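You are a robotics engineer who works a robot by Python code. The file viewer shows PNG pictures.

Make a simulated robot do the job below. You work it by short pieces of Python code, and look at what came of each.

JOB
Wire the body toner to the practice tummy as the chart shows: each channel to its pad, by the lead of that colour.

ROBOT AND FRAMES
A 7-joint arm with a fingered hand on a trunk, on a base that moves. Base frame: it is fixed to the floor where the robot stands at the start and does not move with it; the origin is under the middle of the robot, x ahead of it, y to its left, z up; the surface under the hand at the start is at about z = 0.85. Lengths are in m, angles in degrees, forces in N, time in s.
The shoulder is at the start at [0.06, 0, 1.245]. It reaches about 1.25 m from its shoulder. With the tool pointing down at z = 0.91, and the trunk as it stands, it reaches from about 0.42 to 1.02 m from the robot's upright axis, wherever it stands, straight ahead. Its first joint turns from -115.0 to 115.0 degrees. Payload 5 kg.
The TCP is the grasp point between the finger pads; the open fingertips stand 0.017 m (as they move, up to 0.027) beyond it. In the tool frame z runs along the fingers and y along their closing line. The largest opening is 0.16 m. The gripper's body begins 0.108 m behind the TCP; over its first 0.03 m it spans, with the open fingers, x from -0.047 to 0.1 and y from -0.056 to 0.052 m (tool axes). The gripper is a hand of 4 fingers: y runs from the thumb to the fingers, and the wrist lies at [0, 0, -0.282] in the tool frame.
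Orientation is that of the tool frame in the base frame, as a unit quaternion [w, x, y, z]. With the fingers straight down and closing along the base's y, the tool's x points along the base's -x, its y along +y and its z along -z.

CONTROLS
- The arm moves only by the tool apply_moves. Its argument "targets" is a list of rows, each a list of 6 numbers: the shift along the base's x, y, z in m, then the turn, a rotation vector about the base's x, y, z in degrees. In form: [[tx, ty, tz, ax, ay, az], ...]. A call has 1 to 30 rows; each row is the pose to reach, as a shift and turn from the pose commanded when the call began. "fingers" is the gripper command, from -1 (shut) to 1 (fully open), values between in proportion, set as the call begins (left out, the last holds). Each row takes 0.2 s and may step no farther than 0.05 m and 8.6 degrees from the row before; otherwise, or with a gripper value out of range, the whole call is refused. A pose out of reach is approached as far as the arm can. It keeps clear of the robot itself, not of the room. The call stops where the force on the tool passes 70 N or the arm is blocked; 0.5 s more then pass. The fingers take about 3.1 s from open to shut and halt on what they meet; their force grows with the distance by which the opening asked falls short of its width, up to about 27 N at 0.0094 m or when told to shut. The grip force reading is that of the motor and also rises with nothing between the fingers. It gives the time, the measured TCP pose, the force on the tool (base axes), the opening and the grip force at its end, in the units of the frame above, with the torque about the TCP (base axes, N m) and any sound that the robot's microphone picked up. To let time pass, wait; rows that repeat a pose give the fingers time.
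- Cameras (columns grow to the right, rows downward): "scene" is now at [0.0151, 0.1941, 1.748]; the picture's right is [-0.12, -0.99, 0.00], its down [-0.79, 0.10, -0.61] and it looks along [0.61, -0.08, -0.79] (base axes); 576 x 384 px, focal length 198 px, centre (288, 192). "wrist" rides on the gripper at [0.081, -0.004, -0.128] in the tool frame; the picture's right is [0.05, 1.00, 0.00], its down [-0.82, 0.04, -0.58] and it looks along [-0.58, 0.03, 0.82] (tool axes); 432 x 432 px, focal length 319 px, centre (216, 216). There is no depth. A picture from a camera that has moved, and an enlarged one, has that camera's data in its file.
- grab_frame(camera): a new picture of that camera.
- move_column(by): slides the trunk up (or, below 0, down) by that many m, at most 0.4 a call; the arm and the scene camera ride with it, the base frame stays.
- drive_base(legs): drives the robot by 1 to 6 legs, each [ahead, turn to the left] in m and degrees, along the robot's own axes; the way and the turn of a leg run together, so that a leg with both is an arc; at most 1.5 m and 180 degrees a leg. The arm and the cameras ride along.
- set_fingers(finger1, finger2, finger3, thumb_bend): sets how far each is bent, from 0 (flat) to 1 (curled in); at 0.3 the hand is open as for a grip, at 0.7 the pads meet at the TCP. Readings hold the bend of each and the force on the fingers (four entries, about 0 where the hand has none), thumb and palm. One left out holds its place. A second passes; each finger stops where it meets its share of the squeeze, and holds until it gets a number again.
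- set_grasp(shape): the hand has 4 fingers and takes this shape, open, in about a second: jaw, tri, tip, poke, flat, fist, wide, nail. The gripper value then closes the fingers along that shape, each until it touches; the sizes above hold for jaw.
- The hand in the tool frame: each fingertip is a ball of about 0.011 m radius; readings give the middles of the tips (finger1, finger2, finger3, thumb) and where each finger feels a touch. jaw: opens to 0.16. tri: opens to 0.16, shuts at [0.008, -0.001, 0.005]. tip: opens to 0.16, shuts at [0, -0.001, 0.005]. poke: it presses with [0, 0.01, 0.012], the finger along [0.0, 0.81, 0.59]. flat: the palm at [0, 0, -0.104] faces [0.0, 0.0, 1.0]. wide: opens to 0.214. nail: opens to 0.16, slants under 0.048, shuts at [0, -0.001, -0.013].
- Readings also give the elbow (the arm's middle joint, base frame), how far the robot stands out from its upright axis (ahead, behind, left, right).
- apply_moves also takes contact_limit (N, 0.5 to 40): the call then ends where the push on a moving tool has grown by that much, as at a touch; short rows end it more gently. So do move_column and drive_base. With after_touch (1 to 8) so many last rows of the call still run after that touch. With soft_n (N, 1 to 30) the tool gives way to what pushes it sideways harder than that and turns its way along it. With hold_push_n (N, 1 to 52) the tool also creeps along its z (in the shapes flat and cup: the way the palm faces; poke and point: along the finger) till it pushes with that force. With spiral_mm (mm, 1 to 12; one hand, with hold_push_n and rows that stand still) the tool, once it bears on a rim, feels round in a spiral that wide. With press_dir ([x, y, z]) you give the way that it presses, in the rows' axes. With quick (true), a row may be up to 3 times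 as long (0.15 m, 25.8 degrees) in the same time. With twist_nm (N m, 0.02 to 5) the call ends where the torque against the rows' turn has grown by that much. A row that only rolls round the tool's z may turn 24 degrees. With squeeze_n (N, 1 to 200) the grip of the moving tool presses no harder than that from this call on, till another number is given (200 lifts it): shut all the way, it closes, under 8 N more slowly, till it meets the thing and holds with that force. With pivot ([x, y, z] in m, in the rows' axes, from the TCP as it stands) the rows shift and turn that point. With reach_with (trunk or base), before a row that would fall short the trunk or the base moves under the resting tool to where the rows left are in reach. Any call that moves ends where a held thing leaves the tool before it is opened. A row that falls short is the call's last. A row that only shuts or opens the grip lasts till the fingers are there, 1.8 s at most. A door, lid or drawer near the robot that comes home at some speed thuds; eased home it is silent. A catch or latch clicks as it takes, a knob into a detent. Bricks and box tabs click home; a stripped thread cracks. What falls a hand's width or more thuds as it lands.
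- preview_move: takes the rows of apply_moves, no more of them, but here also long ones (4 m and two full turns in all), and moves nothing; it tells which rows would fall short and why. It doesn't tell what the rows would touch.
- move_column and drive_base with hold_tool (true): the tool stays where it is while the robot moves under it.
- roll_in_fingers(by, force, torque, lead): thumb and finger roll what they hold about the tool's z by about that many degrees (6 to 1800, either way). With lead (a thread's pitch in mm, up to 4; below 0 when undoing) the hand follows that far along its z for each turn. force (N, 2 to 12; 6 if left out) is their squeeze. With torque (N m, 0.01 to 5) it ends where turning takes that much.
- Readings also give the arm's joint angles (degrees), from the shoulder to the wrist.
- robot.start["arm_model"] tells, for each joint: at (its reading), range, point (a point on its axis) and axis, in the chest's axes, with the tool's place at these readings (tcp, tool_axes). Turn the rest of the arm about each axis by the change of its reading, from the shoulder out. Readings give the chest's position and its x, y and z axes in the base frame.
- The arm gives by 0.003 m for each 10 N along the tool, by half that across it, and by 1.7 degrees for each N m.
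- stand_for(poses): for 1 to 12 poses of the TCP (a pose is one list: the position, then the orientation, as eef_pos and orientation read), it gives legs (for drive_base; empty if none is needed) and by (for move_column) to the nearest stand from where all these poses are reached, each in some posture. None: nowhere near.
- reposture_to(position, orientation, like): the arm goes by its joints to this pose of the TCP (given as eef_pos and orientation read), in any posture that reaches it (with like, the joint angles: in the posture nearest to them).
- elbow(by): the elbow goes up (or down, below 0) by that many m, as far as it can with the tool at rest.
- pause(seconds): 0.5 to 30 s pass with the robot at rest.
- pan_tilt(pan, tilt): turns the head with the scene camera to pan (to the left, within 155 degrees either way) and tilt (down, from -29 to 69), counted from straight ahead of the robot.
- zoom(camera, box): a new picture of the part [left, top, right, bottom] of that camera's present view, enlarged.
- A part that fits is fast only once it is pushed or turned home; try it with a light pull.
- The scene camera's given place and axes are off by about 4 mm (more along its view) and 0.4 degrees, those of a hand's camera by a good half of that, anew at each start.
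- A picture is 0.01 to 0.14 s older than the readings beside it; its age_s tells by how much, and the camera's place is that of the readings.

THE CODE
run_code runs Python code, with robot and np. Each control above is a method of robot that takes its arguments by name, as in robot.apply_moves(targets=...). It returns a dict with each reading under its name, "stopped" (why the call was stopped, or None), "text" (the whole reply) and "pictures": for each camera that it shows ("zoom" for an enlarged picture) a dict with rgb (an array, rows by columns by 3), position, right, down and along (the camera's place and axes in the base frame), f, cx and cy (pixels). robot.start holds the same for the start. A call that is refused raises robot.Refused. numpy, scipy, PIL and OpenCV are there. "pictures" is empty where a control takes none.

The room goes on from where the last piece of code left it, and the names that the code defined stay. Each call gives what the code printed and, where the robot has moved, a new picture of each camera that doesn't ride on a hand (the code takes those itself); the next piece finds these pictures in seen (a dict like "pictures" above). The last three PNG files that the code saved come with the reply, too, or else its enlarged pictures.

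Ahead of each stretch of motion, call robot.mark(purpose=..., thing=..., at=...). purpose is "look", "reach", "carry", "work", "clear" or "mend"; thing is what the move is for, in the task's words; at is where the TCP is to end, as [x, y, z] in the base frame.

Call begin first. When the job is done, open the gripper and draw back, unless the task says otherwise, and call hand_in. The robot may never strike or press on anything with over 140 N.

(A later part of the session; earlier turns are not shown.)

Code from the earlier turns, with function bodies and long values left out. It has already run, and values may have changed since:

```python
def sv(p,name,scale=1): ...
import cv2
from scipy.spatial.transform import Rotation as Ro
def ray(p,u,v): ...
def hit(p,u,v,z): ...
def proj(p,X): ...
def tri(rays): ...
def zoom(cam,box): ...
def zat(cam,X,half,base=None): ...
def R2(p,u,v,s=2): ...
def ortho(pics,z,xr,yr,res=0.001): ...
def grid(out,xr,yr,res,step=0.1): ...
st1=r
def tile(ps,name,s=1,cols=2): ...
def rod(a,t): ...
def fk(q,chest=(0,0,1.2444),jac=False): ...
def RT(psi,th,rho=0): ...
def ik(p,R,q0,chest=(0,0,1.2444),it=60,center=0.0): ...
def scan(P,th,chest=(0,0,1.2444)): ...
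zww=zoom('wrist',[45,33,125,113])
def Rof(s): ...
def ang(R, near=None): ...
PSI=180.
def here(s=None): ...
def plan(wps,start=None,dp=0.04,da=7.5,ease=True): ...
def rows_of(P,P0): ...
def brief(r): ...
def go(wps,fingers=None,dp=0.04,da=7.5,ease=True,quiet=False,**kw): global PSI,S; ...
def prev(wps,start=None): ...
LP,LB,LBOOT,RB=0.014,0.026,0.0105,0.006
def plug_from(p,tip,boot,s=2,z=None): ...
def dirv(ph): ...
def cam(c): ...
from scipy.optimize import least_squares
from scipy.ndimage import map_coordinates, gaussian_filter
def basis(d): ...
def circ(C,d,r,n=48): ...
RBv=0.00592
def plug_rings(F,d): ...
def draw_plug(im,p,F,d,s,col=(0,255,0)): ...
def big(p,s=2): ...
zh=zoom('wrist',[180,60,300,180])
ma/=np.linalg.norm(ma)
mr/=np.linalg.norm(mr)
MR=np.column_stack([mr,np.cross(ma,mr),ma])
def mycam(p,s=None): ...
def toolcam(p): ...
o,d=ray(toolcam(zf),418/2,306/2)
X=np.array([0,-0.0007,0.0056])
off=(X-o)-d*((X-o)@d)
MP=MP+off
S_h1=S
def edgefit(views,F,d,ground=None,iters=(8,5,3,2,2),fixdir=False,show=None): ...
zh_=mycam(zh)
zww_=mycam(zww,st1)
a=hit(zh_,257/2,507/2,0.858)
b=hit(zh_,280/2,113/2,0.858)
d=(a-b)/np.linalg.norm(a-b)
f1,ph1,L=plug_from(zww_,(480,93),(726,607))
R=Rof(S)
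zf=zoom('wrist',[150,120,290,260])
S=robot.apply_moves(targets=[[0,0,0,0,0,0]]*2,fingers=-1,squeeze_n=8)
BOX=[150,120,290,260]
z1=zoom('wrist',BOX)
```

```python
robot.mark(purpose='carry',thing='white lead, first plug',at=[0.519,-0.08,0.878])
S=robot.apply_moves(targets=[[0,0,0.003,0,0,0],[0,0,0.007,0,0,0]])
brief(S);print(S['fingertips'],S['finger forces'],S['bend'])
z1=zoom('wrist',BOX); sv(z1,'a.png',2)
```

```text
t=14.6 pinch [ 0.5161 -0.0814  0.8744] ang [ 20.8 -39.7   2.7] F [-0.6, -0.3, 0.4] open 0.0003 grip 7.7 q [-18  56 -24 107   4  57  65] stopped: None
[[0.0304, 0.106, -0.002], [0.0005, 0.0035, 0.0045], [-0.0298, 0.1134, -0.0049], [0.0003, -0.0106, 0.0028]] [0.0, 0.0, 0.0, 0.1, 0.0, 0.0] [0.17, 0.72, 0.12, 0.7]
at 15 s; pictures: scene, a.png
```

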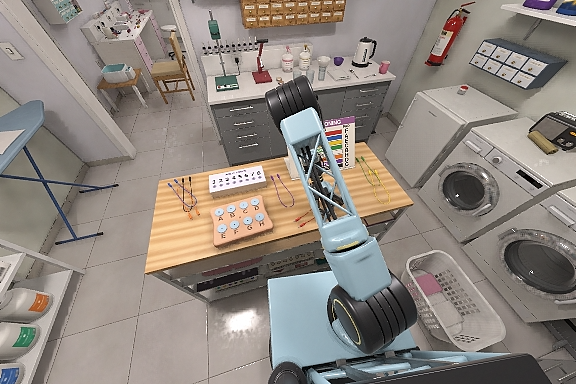

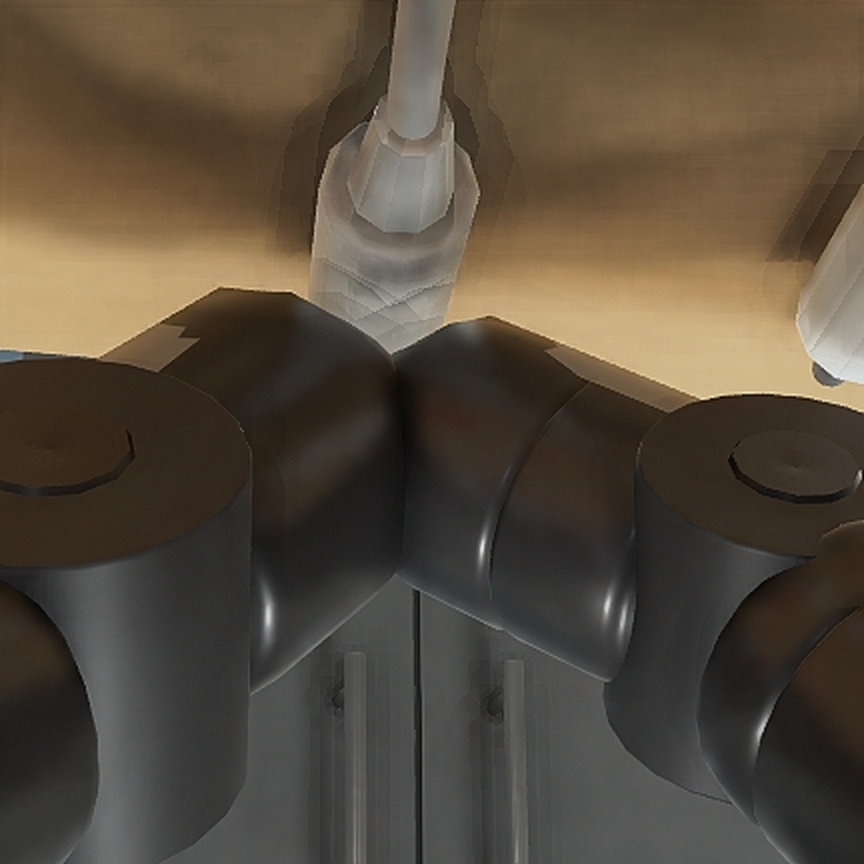

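```python
robot.mark(purpose='mend',thing='white lead, first plug',at=[0.519,-0.08,0.89])
go([[0.516,-0.0812,0.893,20.7,-30,3.5]],dp=0.02,quiet=True)
S=robot.set_grasp(shape='nail')
PIN=np.array([0,-0.001,-0.013])
go([[0.516,-0.0812,0.892,20.7,-30,3.5]],fingers=-0.72,dp=0.02,quiet=True)
S=robot.apply_moves(targets=[[0,0,0,0,0,0]]*4)
brief(S);print(S['fingertips'],S['bend'])
zf=zoom('wrist',[126,90,306,270]); sv(zf,'a.png',2)
```

```text
t=18.7 pinch [ 0.5145 -0.0813  0.8932] ang [ 21.  -29.9   3.7] F [1.3, 0.0, 1.0] open 0.0466 grip 0.0 q [-18  50 -24 115   5  44  63] stopped: None
   > mean force: [-0.01, -0.06, -0.04]
[[0.0298, 0.1234, -0.0146], [0.0005, 0.0271, -0.0114], [-0.0295, 0.1188, -0.0109], [0.0001, -0.0418, -0.0047]] [0.02, 0.67, 0.05, 0.43]
at 19 s; pictures: scene, a.png
```

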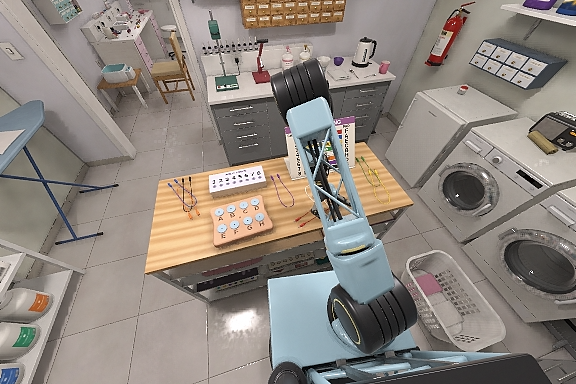

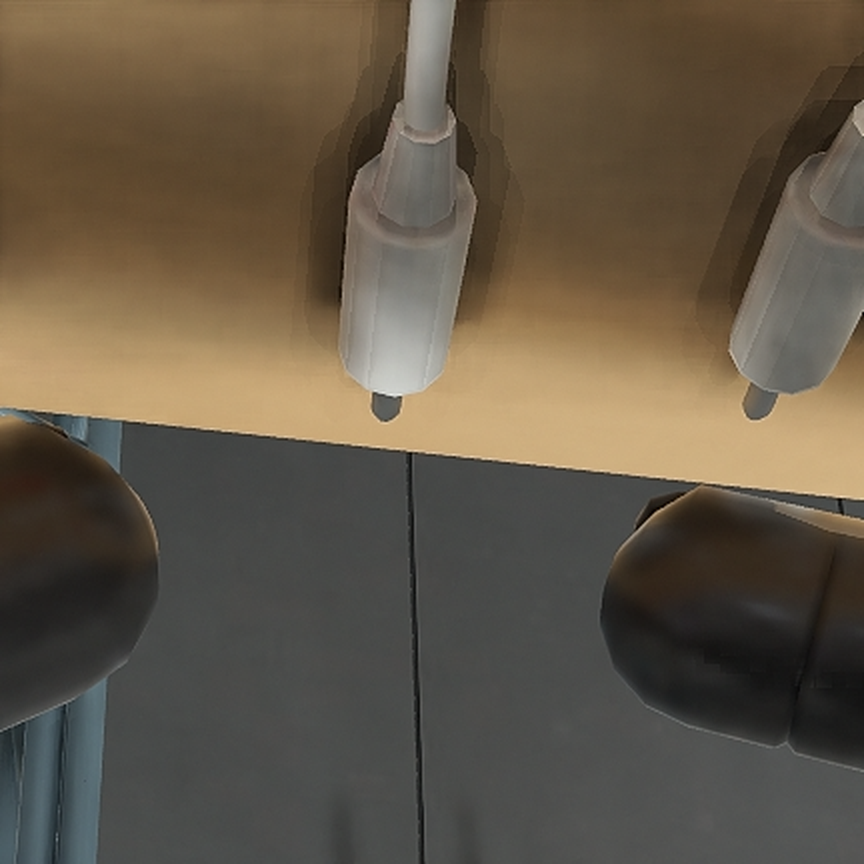

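```python
r=robot.grab_frame(camera='wrist'); print(r['text'])
zf=zoom('wrist',[146,130,286,270]); sv(zf,'a.png',2)
```

```text
taken
at 19 s; pictures: a.png
```

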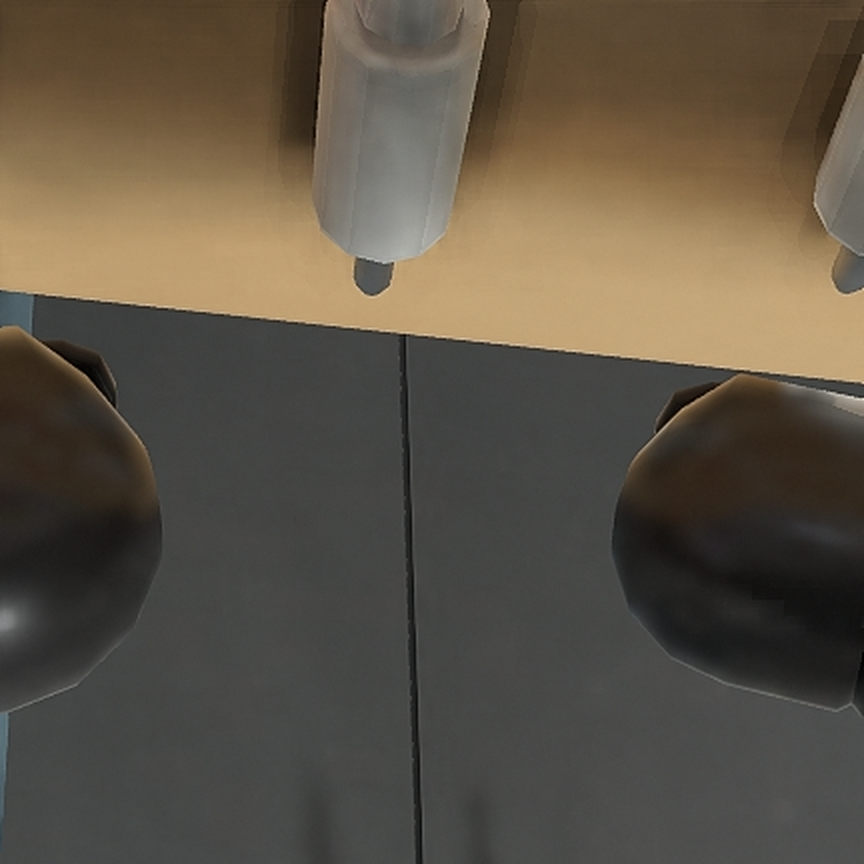

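```python
robot.mark(purpose='reach',thing='white lead, first plug',at=[0.512,-0.082,0.868])
go([[0.516,-0.0812,0.880,20.7,-30,3.5]],dp=0.004)
print(S['fingertips'],S['bend'])
zf=zoom('wrist',[146,130,286,270]); sv(zf,'a.png',2)
```

```text
t=20.6 pinch [ 0.5181 -0.0798  0.8807] ang [ 20.5 -30.1   3.7] F [-0.7, -0.1, -0.2] open 0.0227 grip 0.1 q [-17  52 -23 114   6  44  63] stopped: None
[[0.0298, 0.1234, -0.0146], [-0.0003, 0.0217, -0.012], [-0.0303, 0.1246, -0.0142], [-0.0001, -0.0243, -0.0139]] [0.02, 0.7, 0.01, 0.55]
at 21 s; pictures: scene, a.png
```

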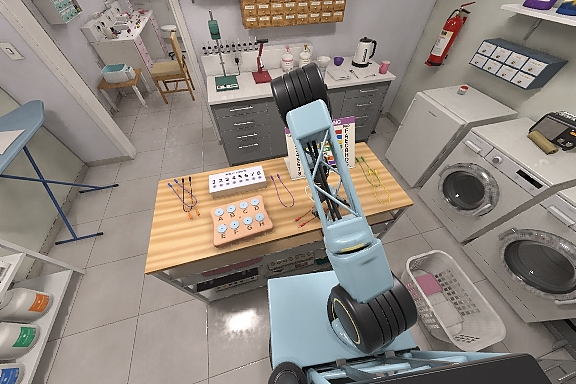

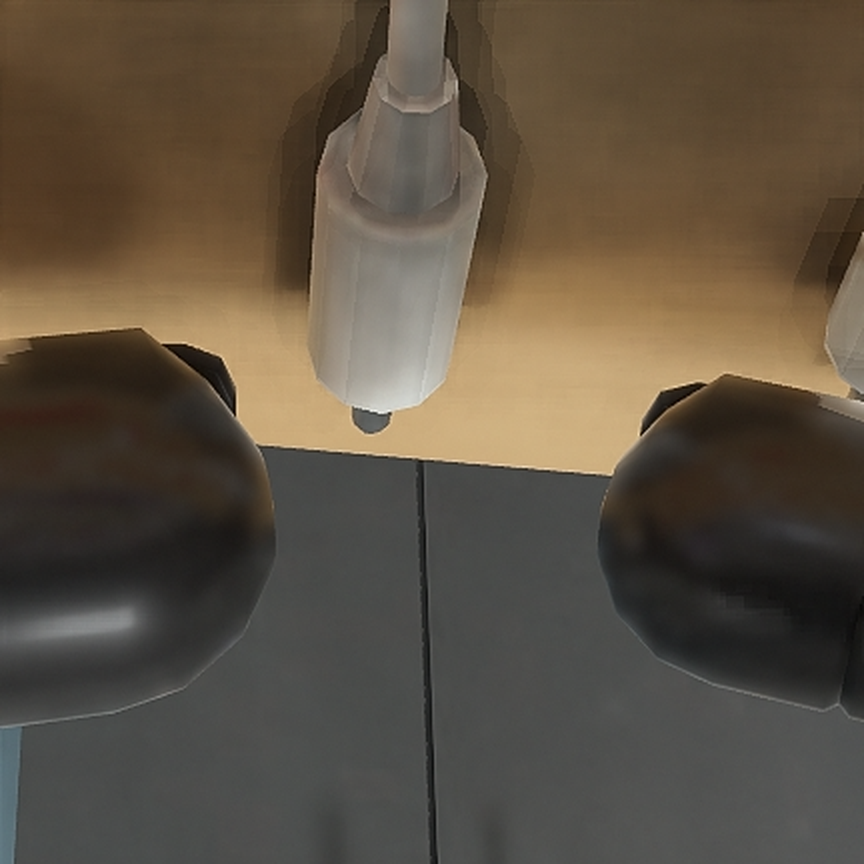

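```python
def meas(s):
    p,R=fk(s['joint angles'],s['chest position']); R2_=Rof(s)
    Rm=Ro.from_matrix([R,R2_]).mean().as_matrix()
    return (p+np.array(s['eef_pos']))/2,Rm
EP,ER=meas(S); EV=1.0   # estimate of the tool pose and its relative variance
def here(s=None): return np.r_[EP+ER@PIN,ang(ER,PSI)]
def upd(s,row=None,q=0.15):
    global EP,ER,EV,S
    S=s; p,R=meas(s)
    if row is None or s['stopped']: EP,ER,EV=p,R,1.0; return
    row=np.array(row); Pp=EP+row[:3]; Rp=Ro.from_rotvec(np.radians(row[3:])).as_matrix()@ER
    EV+=q+4*np.linalg.norm(row[:3])+np.linalg.norm(row[3:])/60
    if np.linalg.norm(p-Pp)>0.004: EV+=10
    k=EV/(EV+1); EP=Pp+k*(p-Pp); ER=Ro.from_rotvec(k*Ro.from_matrix(R@Rp.T).as_rotvec()).as_matrix()@Rp; EV*=1-k
def mv(rows,**kw):
    rows=[[float(v) for v in r]+[0.]*(6-len(r)) for r in rows]
    s=robot.apply_moves(targets=rows,**kw); upd(s,None if 'hold_push_n' in kw else rows[-1]); return s
def go(wps,fingers=None,dp=0.04,da=7.5,ease=True,quiet=False,**kw):
    global PSI
    P,P0=plan(wps,None,dp,da,ease); i=0
    while i<len(P):
        j=i
        while j<len(P) and j-i<30 and np.degrees(Ro.from_matrix(RT(*P[j][3:])@RT(*P0[3:]).T).magnitude())<175: j+=1
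        k=dict(kw)
        if fingers is not None and i==0: k['fingers']=float(fingers)
        mv(rows_of(P[i:j],P0),**k); PSI=P[j-1][3]; P0=P[j-1]; i=j
        if S['stopped']: break
    if not quiet or S['stopped']: brief(S)
    return S
def mycam(p,s=None):
    P,R=(EP,ER) if s is None else meas(s)
    q=dict(p);q['position']=P+R@MP;M=R@MR
    q['right'],q['down'],q['along']=M[:,0],M[:,1],M[:,2];return q
def tips(): return np.array([EP+ER@np.array(t) for t in S['fingertips']])
zc_=mycam(zf)
print(edgefit([zc_],[0.5015,-0.086,0.856],dirv(200.7),iters=(14,8,5,3,2)))
F,d,e,n=edgefit([zc_],[0.5015,-0.086,0.856],dirv(200.7),ground=0.856,iters=(14,8,5,3,2),show='a.png');print(F,d,e,n)
g=F-d*0.019; print(g,here(),tips())
```

```text
(array([ 0.5052, -0.082 ,  0.8582]), array([-0.9521, -0.3053, -0.0174]), 0.2372080865769871, 176)
[ 0.5051 -0.0821  0.8582] [-0.9521 -0.3052 -0.0168] 0.2439113679634305 176
[ 0.5232 -0.0763  0.8585] [  0.5175  -0.0808   0.8801  20.3962 -30.0849   3.7203] [[ 0.586  -0.1887  0.8746]
 [ 0.5247 -0.1023  0.8808]
 [ 0.5368 -0.2062  0.9044]
 [ 0.5098 -0.0588  0.8794]]
at 21 s; pictures: a.png
```

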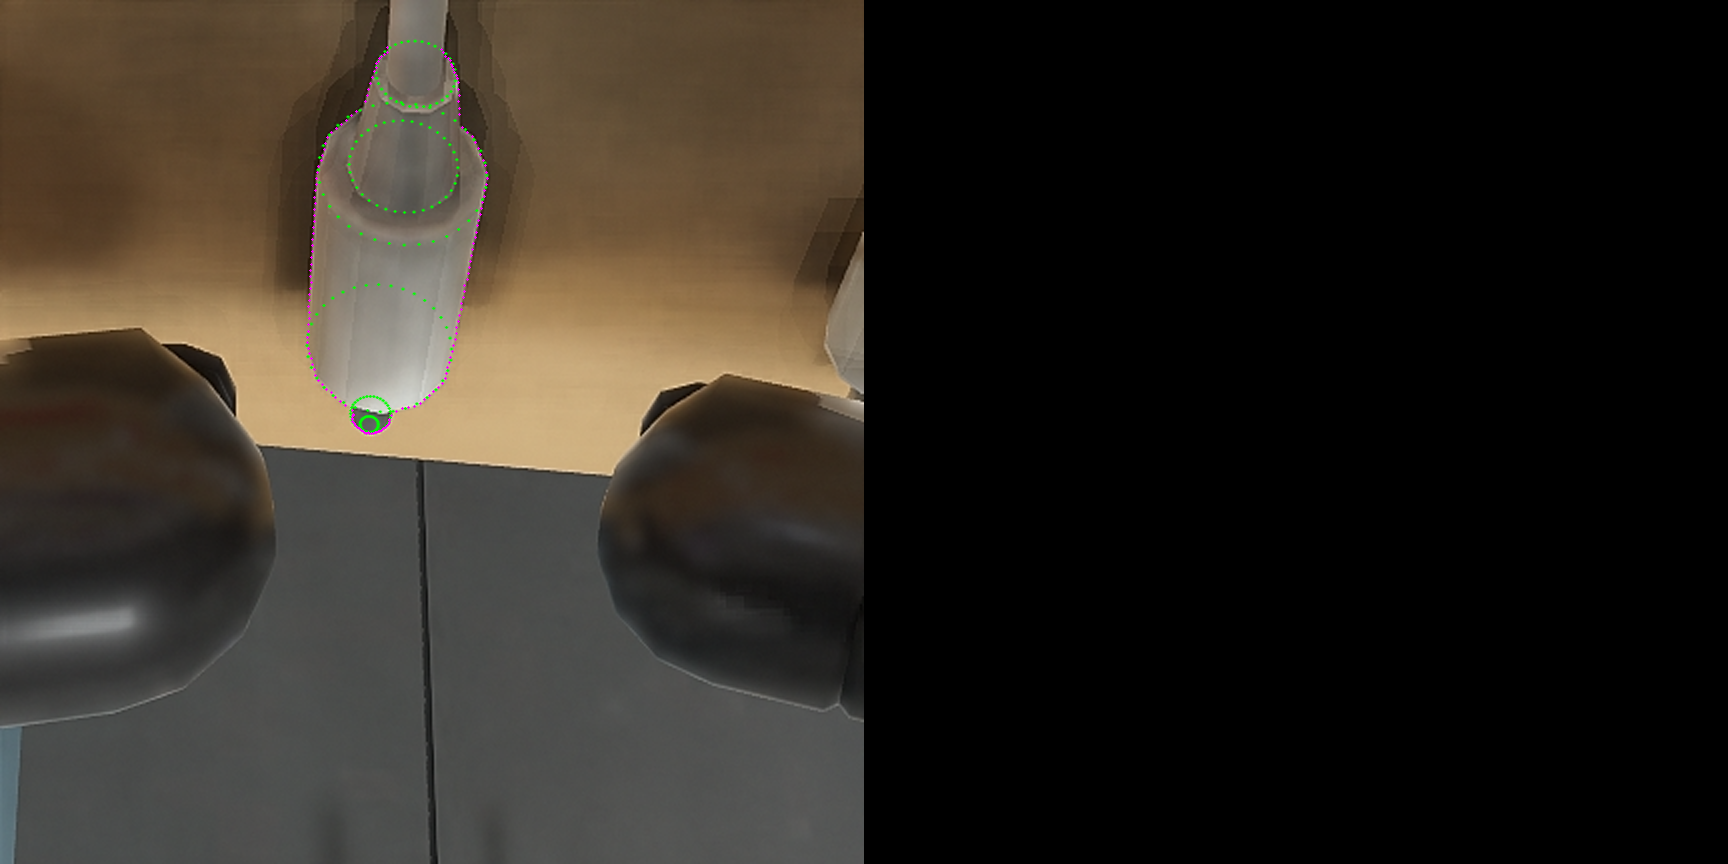

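```python
LBOOT=0.0101
for RBv in (0.006,0.0061,0.0062):
    print(RBv,edgefit([zc_],F,d),edgefit([mycam(zh,S_h1)],[0.5015,-0.086,0.856],dirv(200.7)))
RBv=0.0061
F,d,e,n=edgefit([zc_],F,d)
o=zc_['position'];F=o+(F-o)*(0.856-o[2])/(F[2]-o[2]);ph=np.degrees(np.arctan2(d[1],d[0]))%360
g=F-dirv(ph)*0.019;print(F,ph,g)
go([[g[0],g[1],0.872,ph-180,-30,3.5]],dp=0.004,quiet=True)
go([[g[0],g[1],0.858,ph-180,-30,3.5]],dp=0.002,ease=False,contact_limit=3)
print(S['finger forces'],S['fingertips'],tips())
BOX=[146,130,286,270]; sv(zoom('wrist',BOX),'a.png',2)
```

```text
0.006 (array([ 0.5039, -0.0826,  0.8574]), array([-0.9525, -0.3045, -0.0039]), 0.27173401462403574, 176) (array([ 0.5058, -0.0846,  0.8575]), array([-0.9337, -0.3579, -0.0087]), 0.24530495645634426, 188)
0.0061 (array([ 0.5021, -0.0833,  0.8563]), array([-0.9527, -0.3038,  0.0085]), 0.262715537562781, 176) (array([ 0.5035, -0.0855,  0.8559]), array([-0.934 , -0.3572,  0.0062]), 0.26986307392677694, 192)
0.0062 (array([ 0.5003, -0.0841,  0.8551]), array([-0.9528, -0.3027,  0.0218]), 0.2859034779423271, 177) (array([ 0.5016, -0.0864,  0.8546]), array([-0.9341, -0.3565,  0.0191]), 0.2628178840321528, 191)
[ 0.5017 -0.0835  0.856 ] 197.6858124628857 [ 0.5198 -0.0777  0.856 ]
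t=23.8 pinch [ 0.5201 -0.0781  0.8654] ang [ 18.  -29.9   3.6] F [0.1, 0.8, 1.9] open 0.0228 grip 0.0 q [-16  54 -23 113   8  44  64] stopped: stopped in row 6: the force on the tool changed by as much as was asked; the commanded pose now lies on the row's line, as far along as the tool got
   > touch: [-, [0.0041, 0.0391, -0.0084], -, -]
   > stopped in row 6: the force on the tool changed by as much as was asked; the commanded pose now lies on the row's line, as far along as the tool got
[0.3, 1.1, 0.0, 0.0, 0.0, 0.0] [[0.0298, 0.1234, -0.0146], [-0.0003, 0.0217, -0.012], [-0.0299, 0.1251, -0.0158], [-0.0001, -0.0243, -0.0139]] [[ 0.5841 -0.1888  0.8598]
 [ 0.5264 -0.1     0.8662]
 [ 0.5353 -0.2044  0.8907]
 [ 0.5133 -0.0559  0.8648]]
at 24 s; pictures: scene, a.png
```

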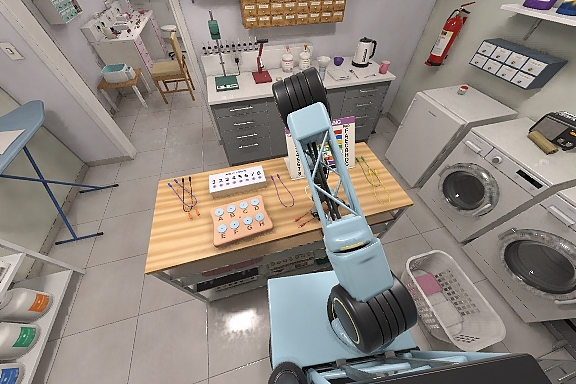

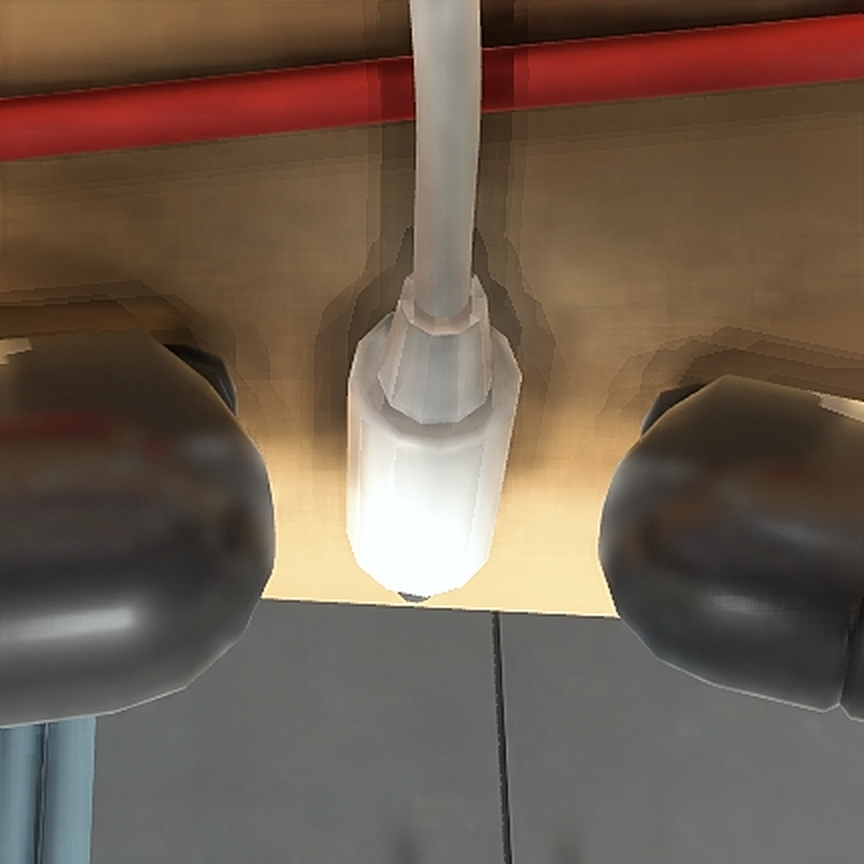

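```python
mv([[0,0,0]]*2,fingers=-1,squeeze_n=6,hold_push_n=3,press_dir=[0,0,-1])
brief(S);print(S['finger forces'],S['fingertips'],S['bend'],tips())
sv(zoom('wrist',BOX),'a.png',2)
```

```text
t=26.2 pinch [ 0.5208 -0.0779  0.8663] ang [ 17.5 -29.7   4. ] F [1.2, -0.2, 5.3] open 0.0022 grip 6.1 q [-16  54 -23 113   8  44  65] stopped: None
   > mean force: [1.08, -0.82, 3.56]
   > touch: [[0.0352, 0.1186, -0.0036], [0.0014, 0.0035, -0.002], -, [0.0006, -0.0082, -0.0015]]
[4.5, 5.6, 0.0, 0.0, 5.4, 0.0] [[0.0307, 0.1201, -0.0101], [0.0004, 0.0108, -0.0116], [-0.0302, 0.1086, -0.0032], [-0.0004, -0.0169, -0.0125]] [0.06, 0.74, 0.16, 0.59] [[ 0.5816 -0.1867  0.8571]
 [ 0.5241 -0.0893  0.8657]
 [ 0.524  -0.1911  0.8804]
 [ 0.5155 -0.063   0.8649]]
at 27 s; pictures: scene, a.png
```

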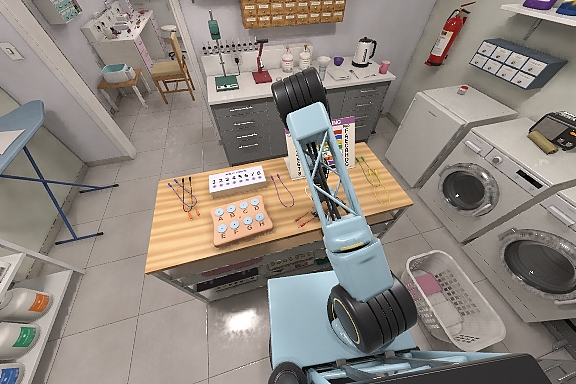

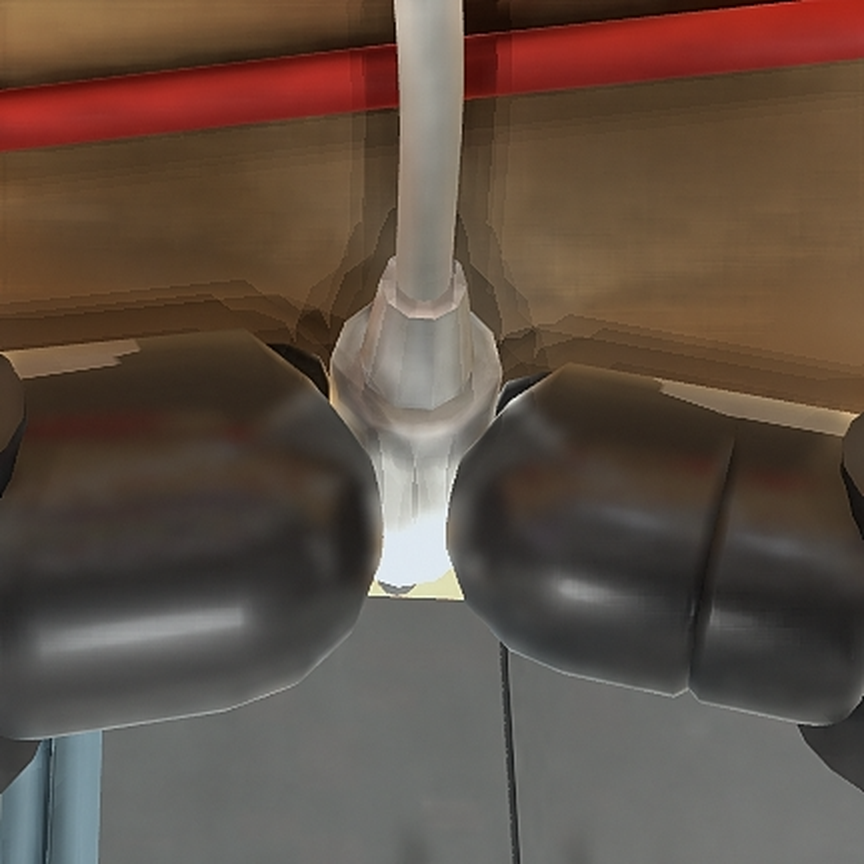

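```python
robot.mark(purpose='carry',thing='white lead, first plug',at=[0.515,-0.08,0.875])
mv([[0,0,0.004],[0,0,0.011],[-0.002,0,0.019],[-0.004,0,0.025]])
brief(S);print(S['finger forces'],S['fingertips'],S['bend'])
z=zoom('wrist',BOX);sv(z,'a.png',2)
```

```text
t=27.9 pinch [ 0.5161 -0.0781  0.8908] ang [ 17.5 -29.9   3.6] F [-1.1, -0.4, 0.2] open 0.003 grip 3.2 q [-17  51 -23 114   7  45  64] stopped: None
   > touch: [-, [0.0023, 0.004, -0.0023], -, [0.0018, -0.0089, -0.0027]]
[0.0, 3.0, 0.0, 0.1, 3.2, 0.1] [[0.0309, 0.108, -0.002], [0.0004, 0.0108, -0.0116], [-0.0295, 0.1087, -0.0033], [-0.0004, -0.0169, -0.0125]] [0.17, 0.74, 0.15, 0.59]
at 28 s; pictures: scene, a.png
```

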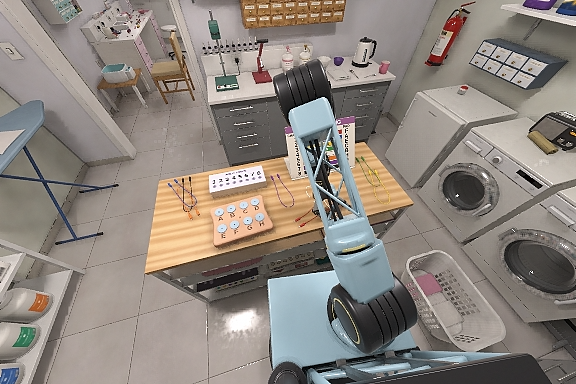

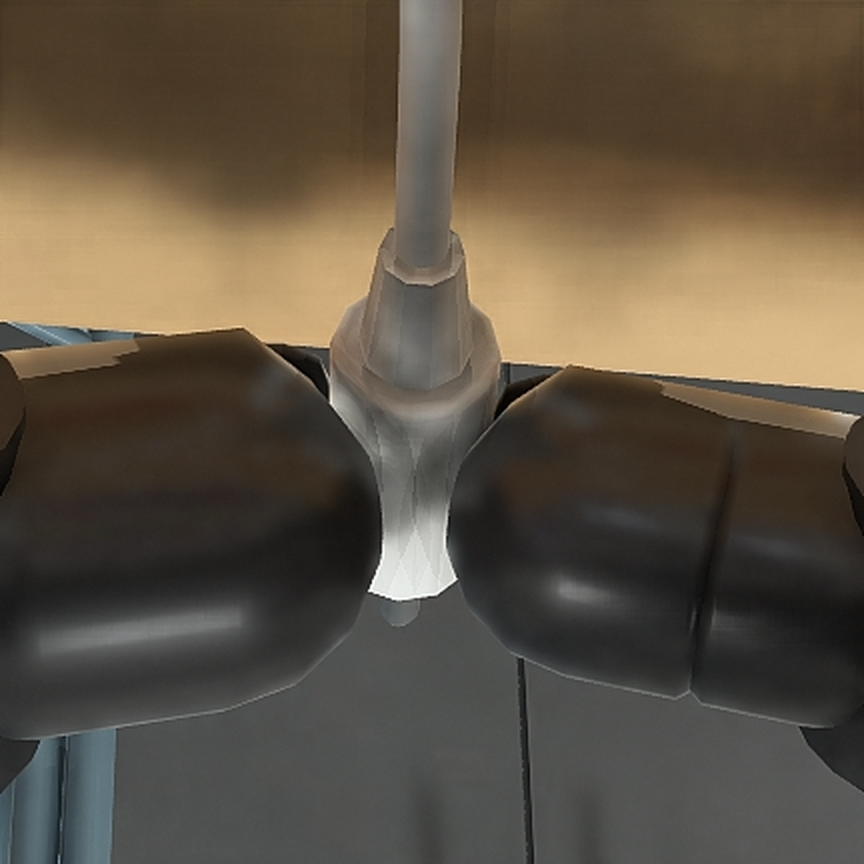

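```python
def dtool(al): return np.array([-np.cos(np.radians(al)),0,np.sin(np.radians(al))])
def inhand(al0=28,F0=None,show='a.png',z=None,iters=(14,8,5,3,2)):
    z=z or zoom('wrist',BOX);zt_=toolcam(z)
    d=dtool(al0);F0=np.array([0.002,-0.0024,-0.0025])+d*0.014 if F0 is None else F0
    F,d,e,n=edgefit([zt_],F0,d,show=show,iters=iters)
    print('face',F,'dir',d,'alpha %.1f skew %.1f'%(np.degrees(np.arctan2(d[2],-d[0])),np.degrees(np.arcsin(d[1]))),'err %.2f n %d'%(e,n))
    return F,d
F,d=inhand(24,z=z)
zs=zat('scene',here()[:3],16);sv(zs,'b.png',2)
print(S['touch'])
```

```text
face [-0.0102 -0.0029  0.0031] dir [-0.8985  0.0003  0.4389] alpha 26.0 skew 0.0 err 0.43 n 102
[None, [0.0023, 0.004, -0.0023], None, [0.0018, -0.0089, -0.0027]]
at 28 s; pictures: a.png, b.png
```

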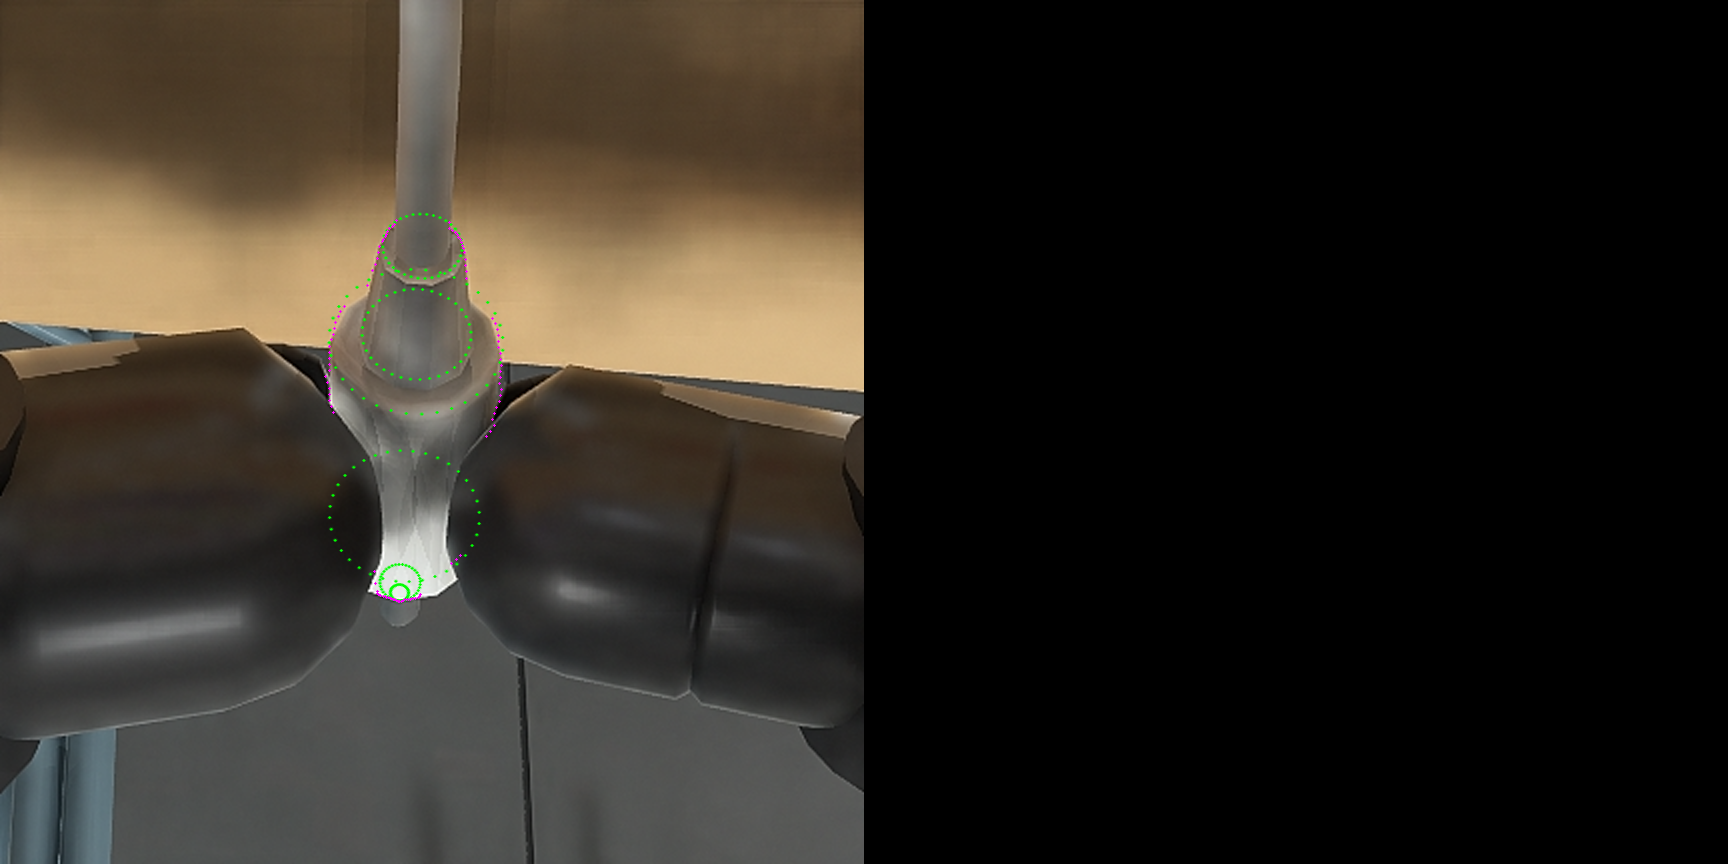

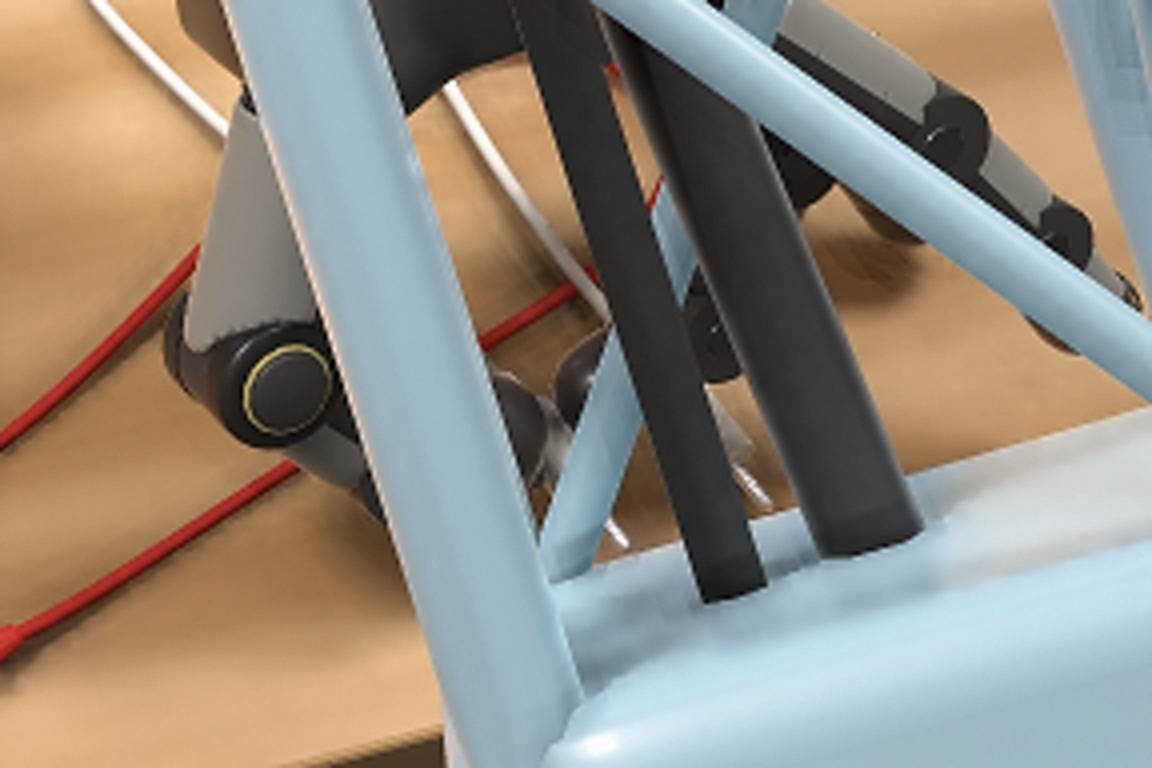

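```python
def from_pts(p,tip,boot,through,s=2,w=3000):
    """plug from the picked middles of the pin's round end and the boot's end; its axis passes near 'through'"""
    ot,dt=ray(p,tip[0]/s,tip[1]/s);ob,db=ray(p,boot[0]/s,boot[1]/s);L=LP-0.0016+LB+LBOOT
    def res(x):
        a=ot+dt*x[0];b=ob+db*x[1];d=(a-b)/np.linalg.norm(a-b)
        return np.r_[np.linalg.norm(a-b)-L,np.cross(through-a,d)]
    r0=np.linalg.norm(through-ot);x=least_squares(res,[r0+0.022,r0-0.02]).x
    a=ot+dt*x[0];b=ob+db*x[1];d=(a-b)/np.linalg.norm(a-b);return a-d*(LP-0.0016),d
def rep(F,d,e=0,n=0): print('face',F,'alpha %.1f skew %.1f'%(np.degrees(np.arctan2(d[2],-d[0])),np.degrees(np.arcsin(d[1]))),'tip',F+d*LP,'err %.2f n %d'%(e,n))
zt_=toolcam(z)
F,d=from_pts(zt_,(400,608),(423,254),np.array([0.002,-0.0024,-0.0025]));rep(F,d)
F,d,e,n=edgefit([zt_],F,d,iters=(4,3,2,2),show='a.png');rep(F,d,e,n)
mv([[0,0,0]]*2,fingers=-1,squeeze_n=15)
brief(S);print(S['finger forces'],S['fingertips'],S['bend'])
z=zoom('wrist',BOX)
F,d,e,n=edgefit([toolcam(z)],F,d,iters=(4,3,2,2),show='b.png');rep(F,d,e,n)
```

```text
face [-0.0126 -0.0028  0.0038] alpha 23.3 skew 0.0 tip [-0.0255 -0.0028  0.0094] err 0.00 n 0
face [-0.0115 -0.0029  0.0023] alpha 22.7 skew -0.0 tip [-0.0244 -0.0029  0.0077] err 0.30 n 123
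t=28.8 pinch [ 0.5159 -0.0783  0.8907] ang [ 17.5 -30.    3.4] F [-0.2, 0.1, -0.4] open 0.0019 grip 6.4 q [-17  51 -23 114   7  45  64] stopped: None
   > mean force: [-0.08, -0.24, -0.14]
   > touch: [-, [0.0032, 0.0044, -0.0007], -, [0.0033, -0.0083, -0.0015]]
[0.0, 6.4, 0.0, 0.0, 6.4, 0.0] [[0.0299, 0.0967, 0.0041], [0.0004, 0.0108, -0.0116], [-0.0296, 0.1007, 0.0029], [-0.0004, -0.0162, -0.0131]] [0.25, 0.74, 0.21, 0.6]
face [-0.0116 -0.0027  0.0026] alpha 19.9 skew 0.4 tip [-0.0248 -0.0026  0.0073] err 0.35 n 134
at 29 s; pictures: scene, a.png, b.png
```

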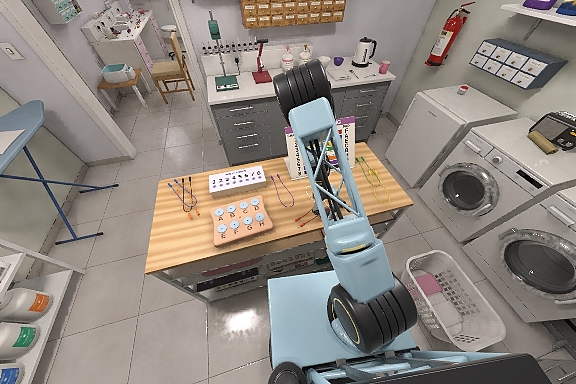

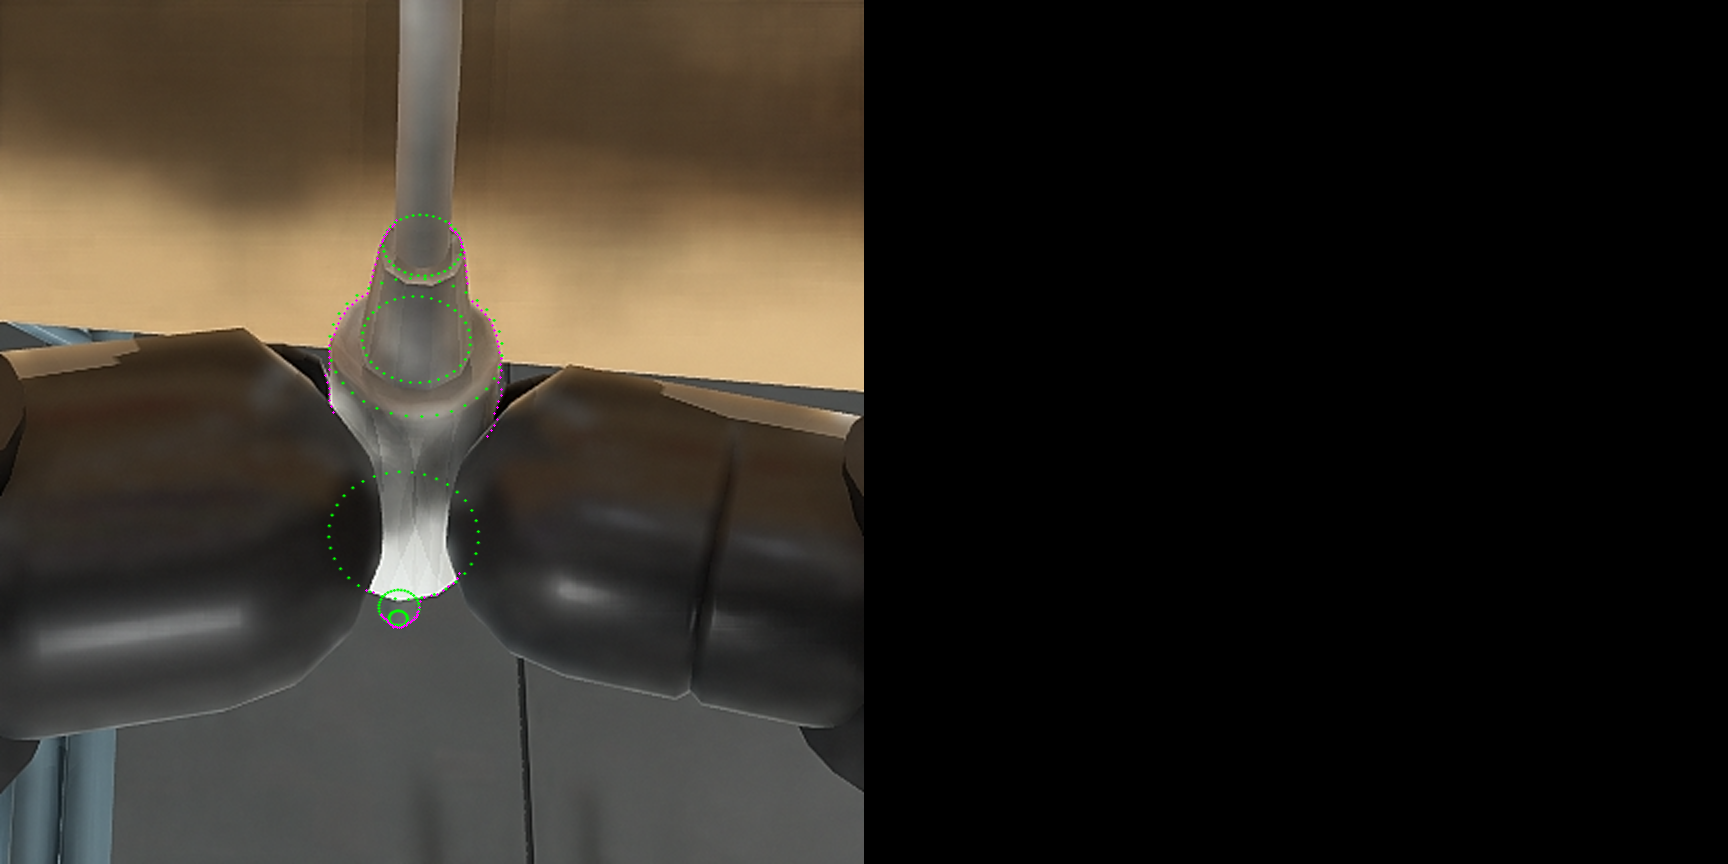

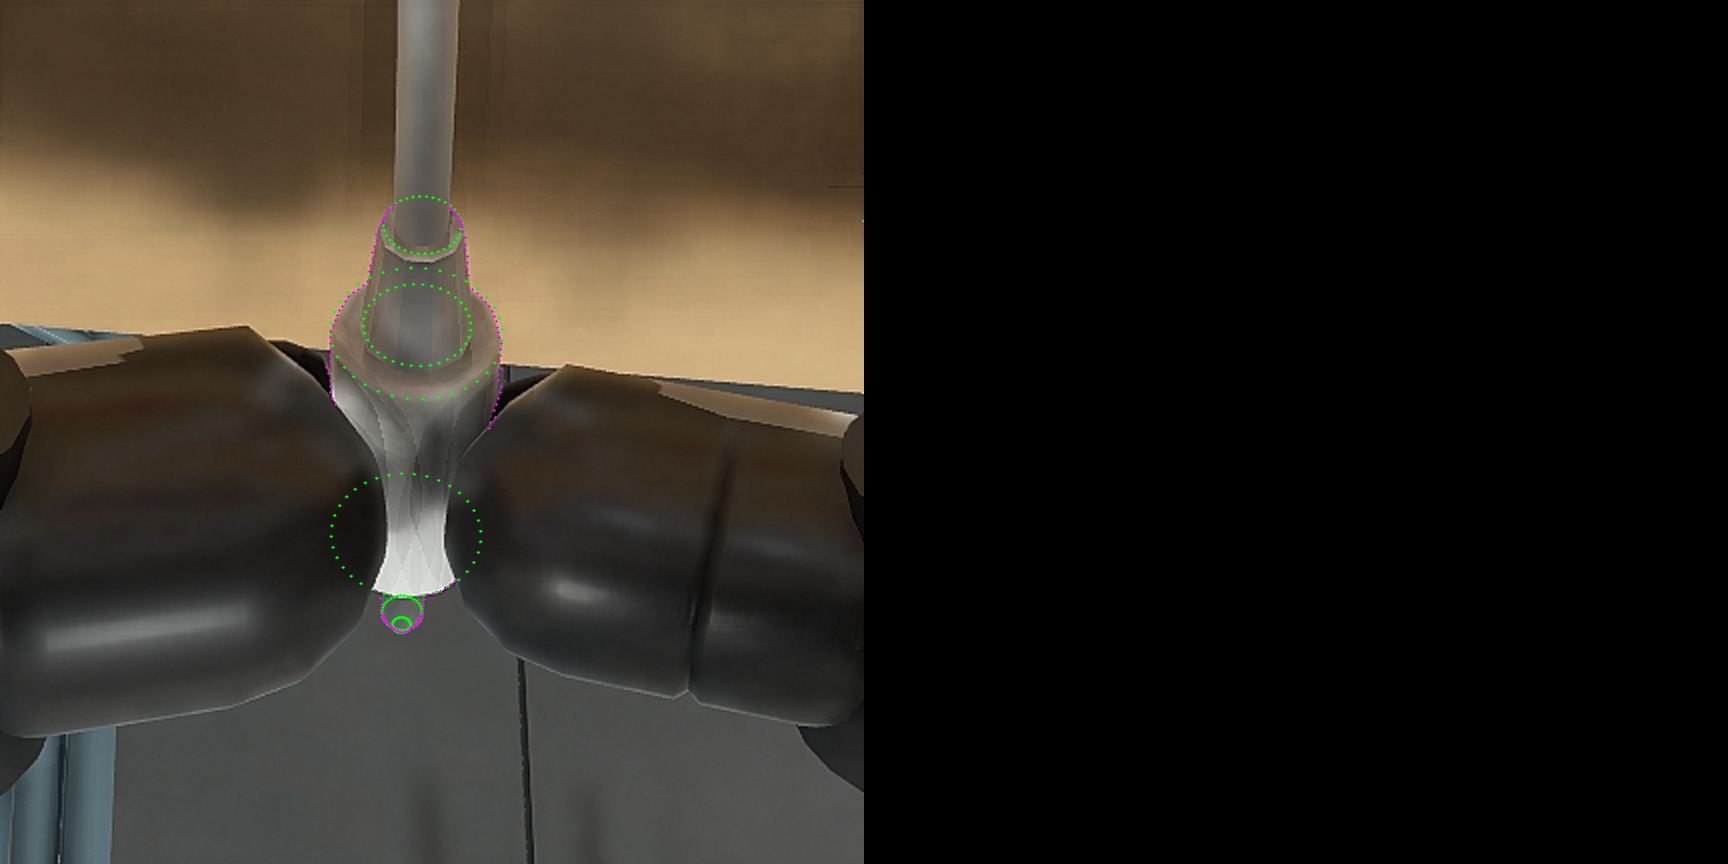

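```python
S=robot.pause(seconds=2); brief(S);print(S['finger forces'],S['fingertips'],S['bend'])
z=zoom('wrist',BOX)
F,d,e,n=edgefit([toolcam(z)],F,d,iters=(4,3,2,2),show='b.png');rep(F,d,e,n)
```

```text
t=30.8 pinch [ 0.5159 -0.0783  0.8907] ang [ 17.5 -30.    3.4] F [0.2, -0.1, 0.2] open 0.0019 grip 6.9 q [-17  51 -23 114   7  45  64] stopped: None
   > mean force: [-0.02, -0.09, -0.2]
   > touch: [-, [0.0036, 0.0044, -0.0012], -, [0.0024, -0.008, -0.0013]]
[0.0, 6.4, 0.0, 0.0, 6.4, 0.0] [[0.03, 0.0933, 0.0046], [0.0004, 0.0108, -0.0116], [-0.0301, 0.094, 0.0037], [-0.0004, -0.0162, -0.0131]] [0.27, 0.74, 0.27, 0.6]
face [-0.0118 -0.0027  0.0028] alpha 19.8 skew 0.4 tip [-0.025  -0.0026  0.0075] err 0.32 n 134
at 31 s; pictures: scene, b.png
```

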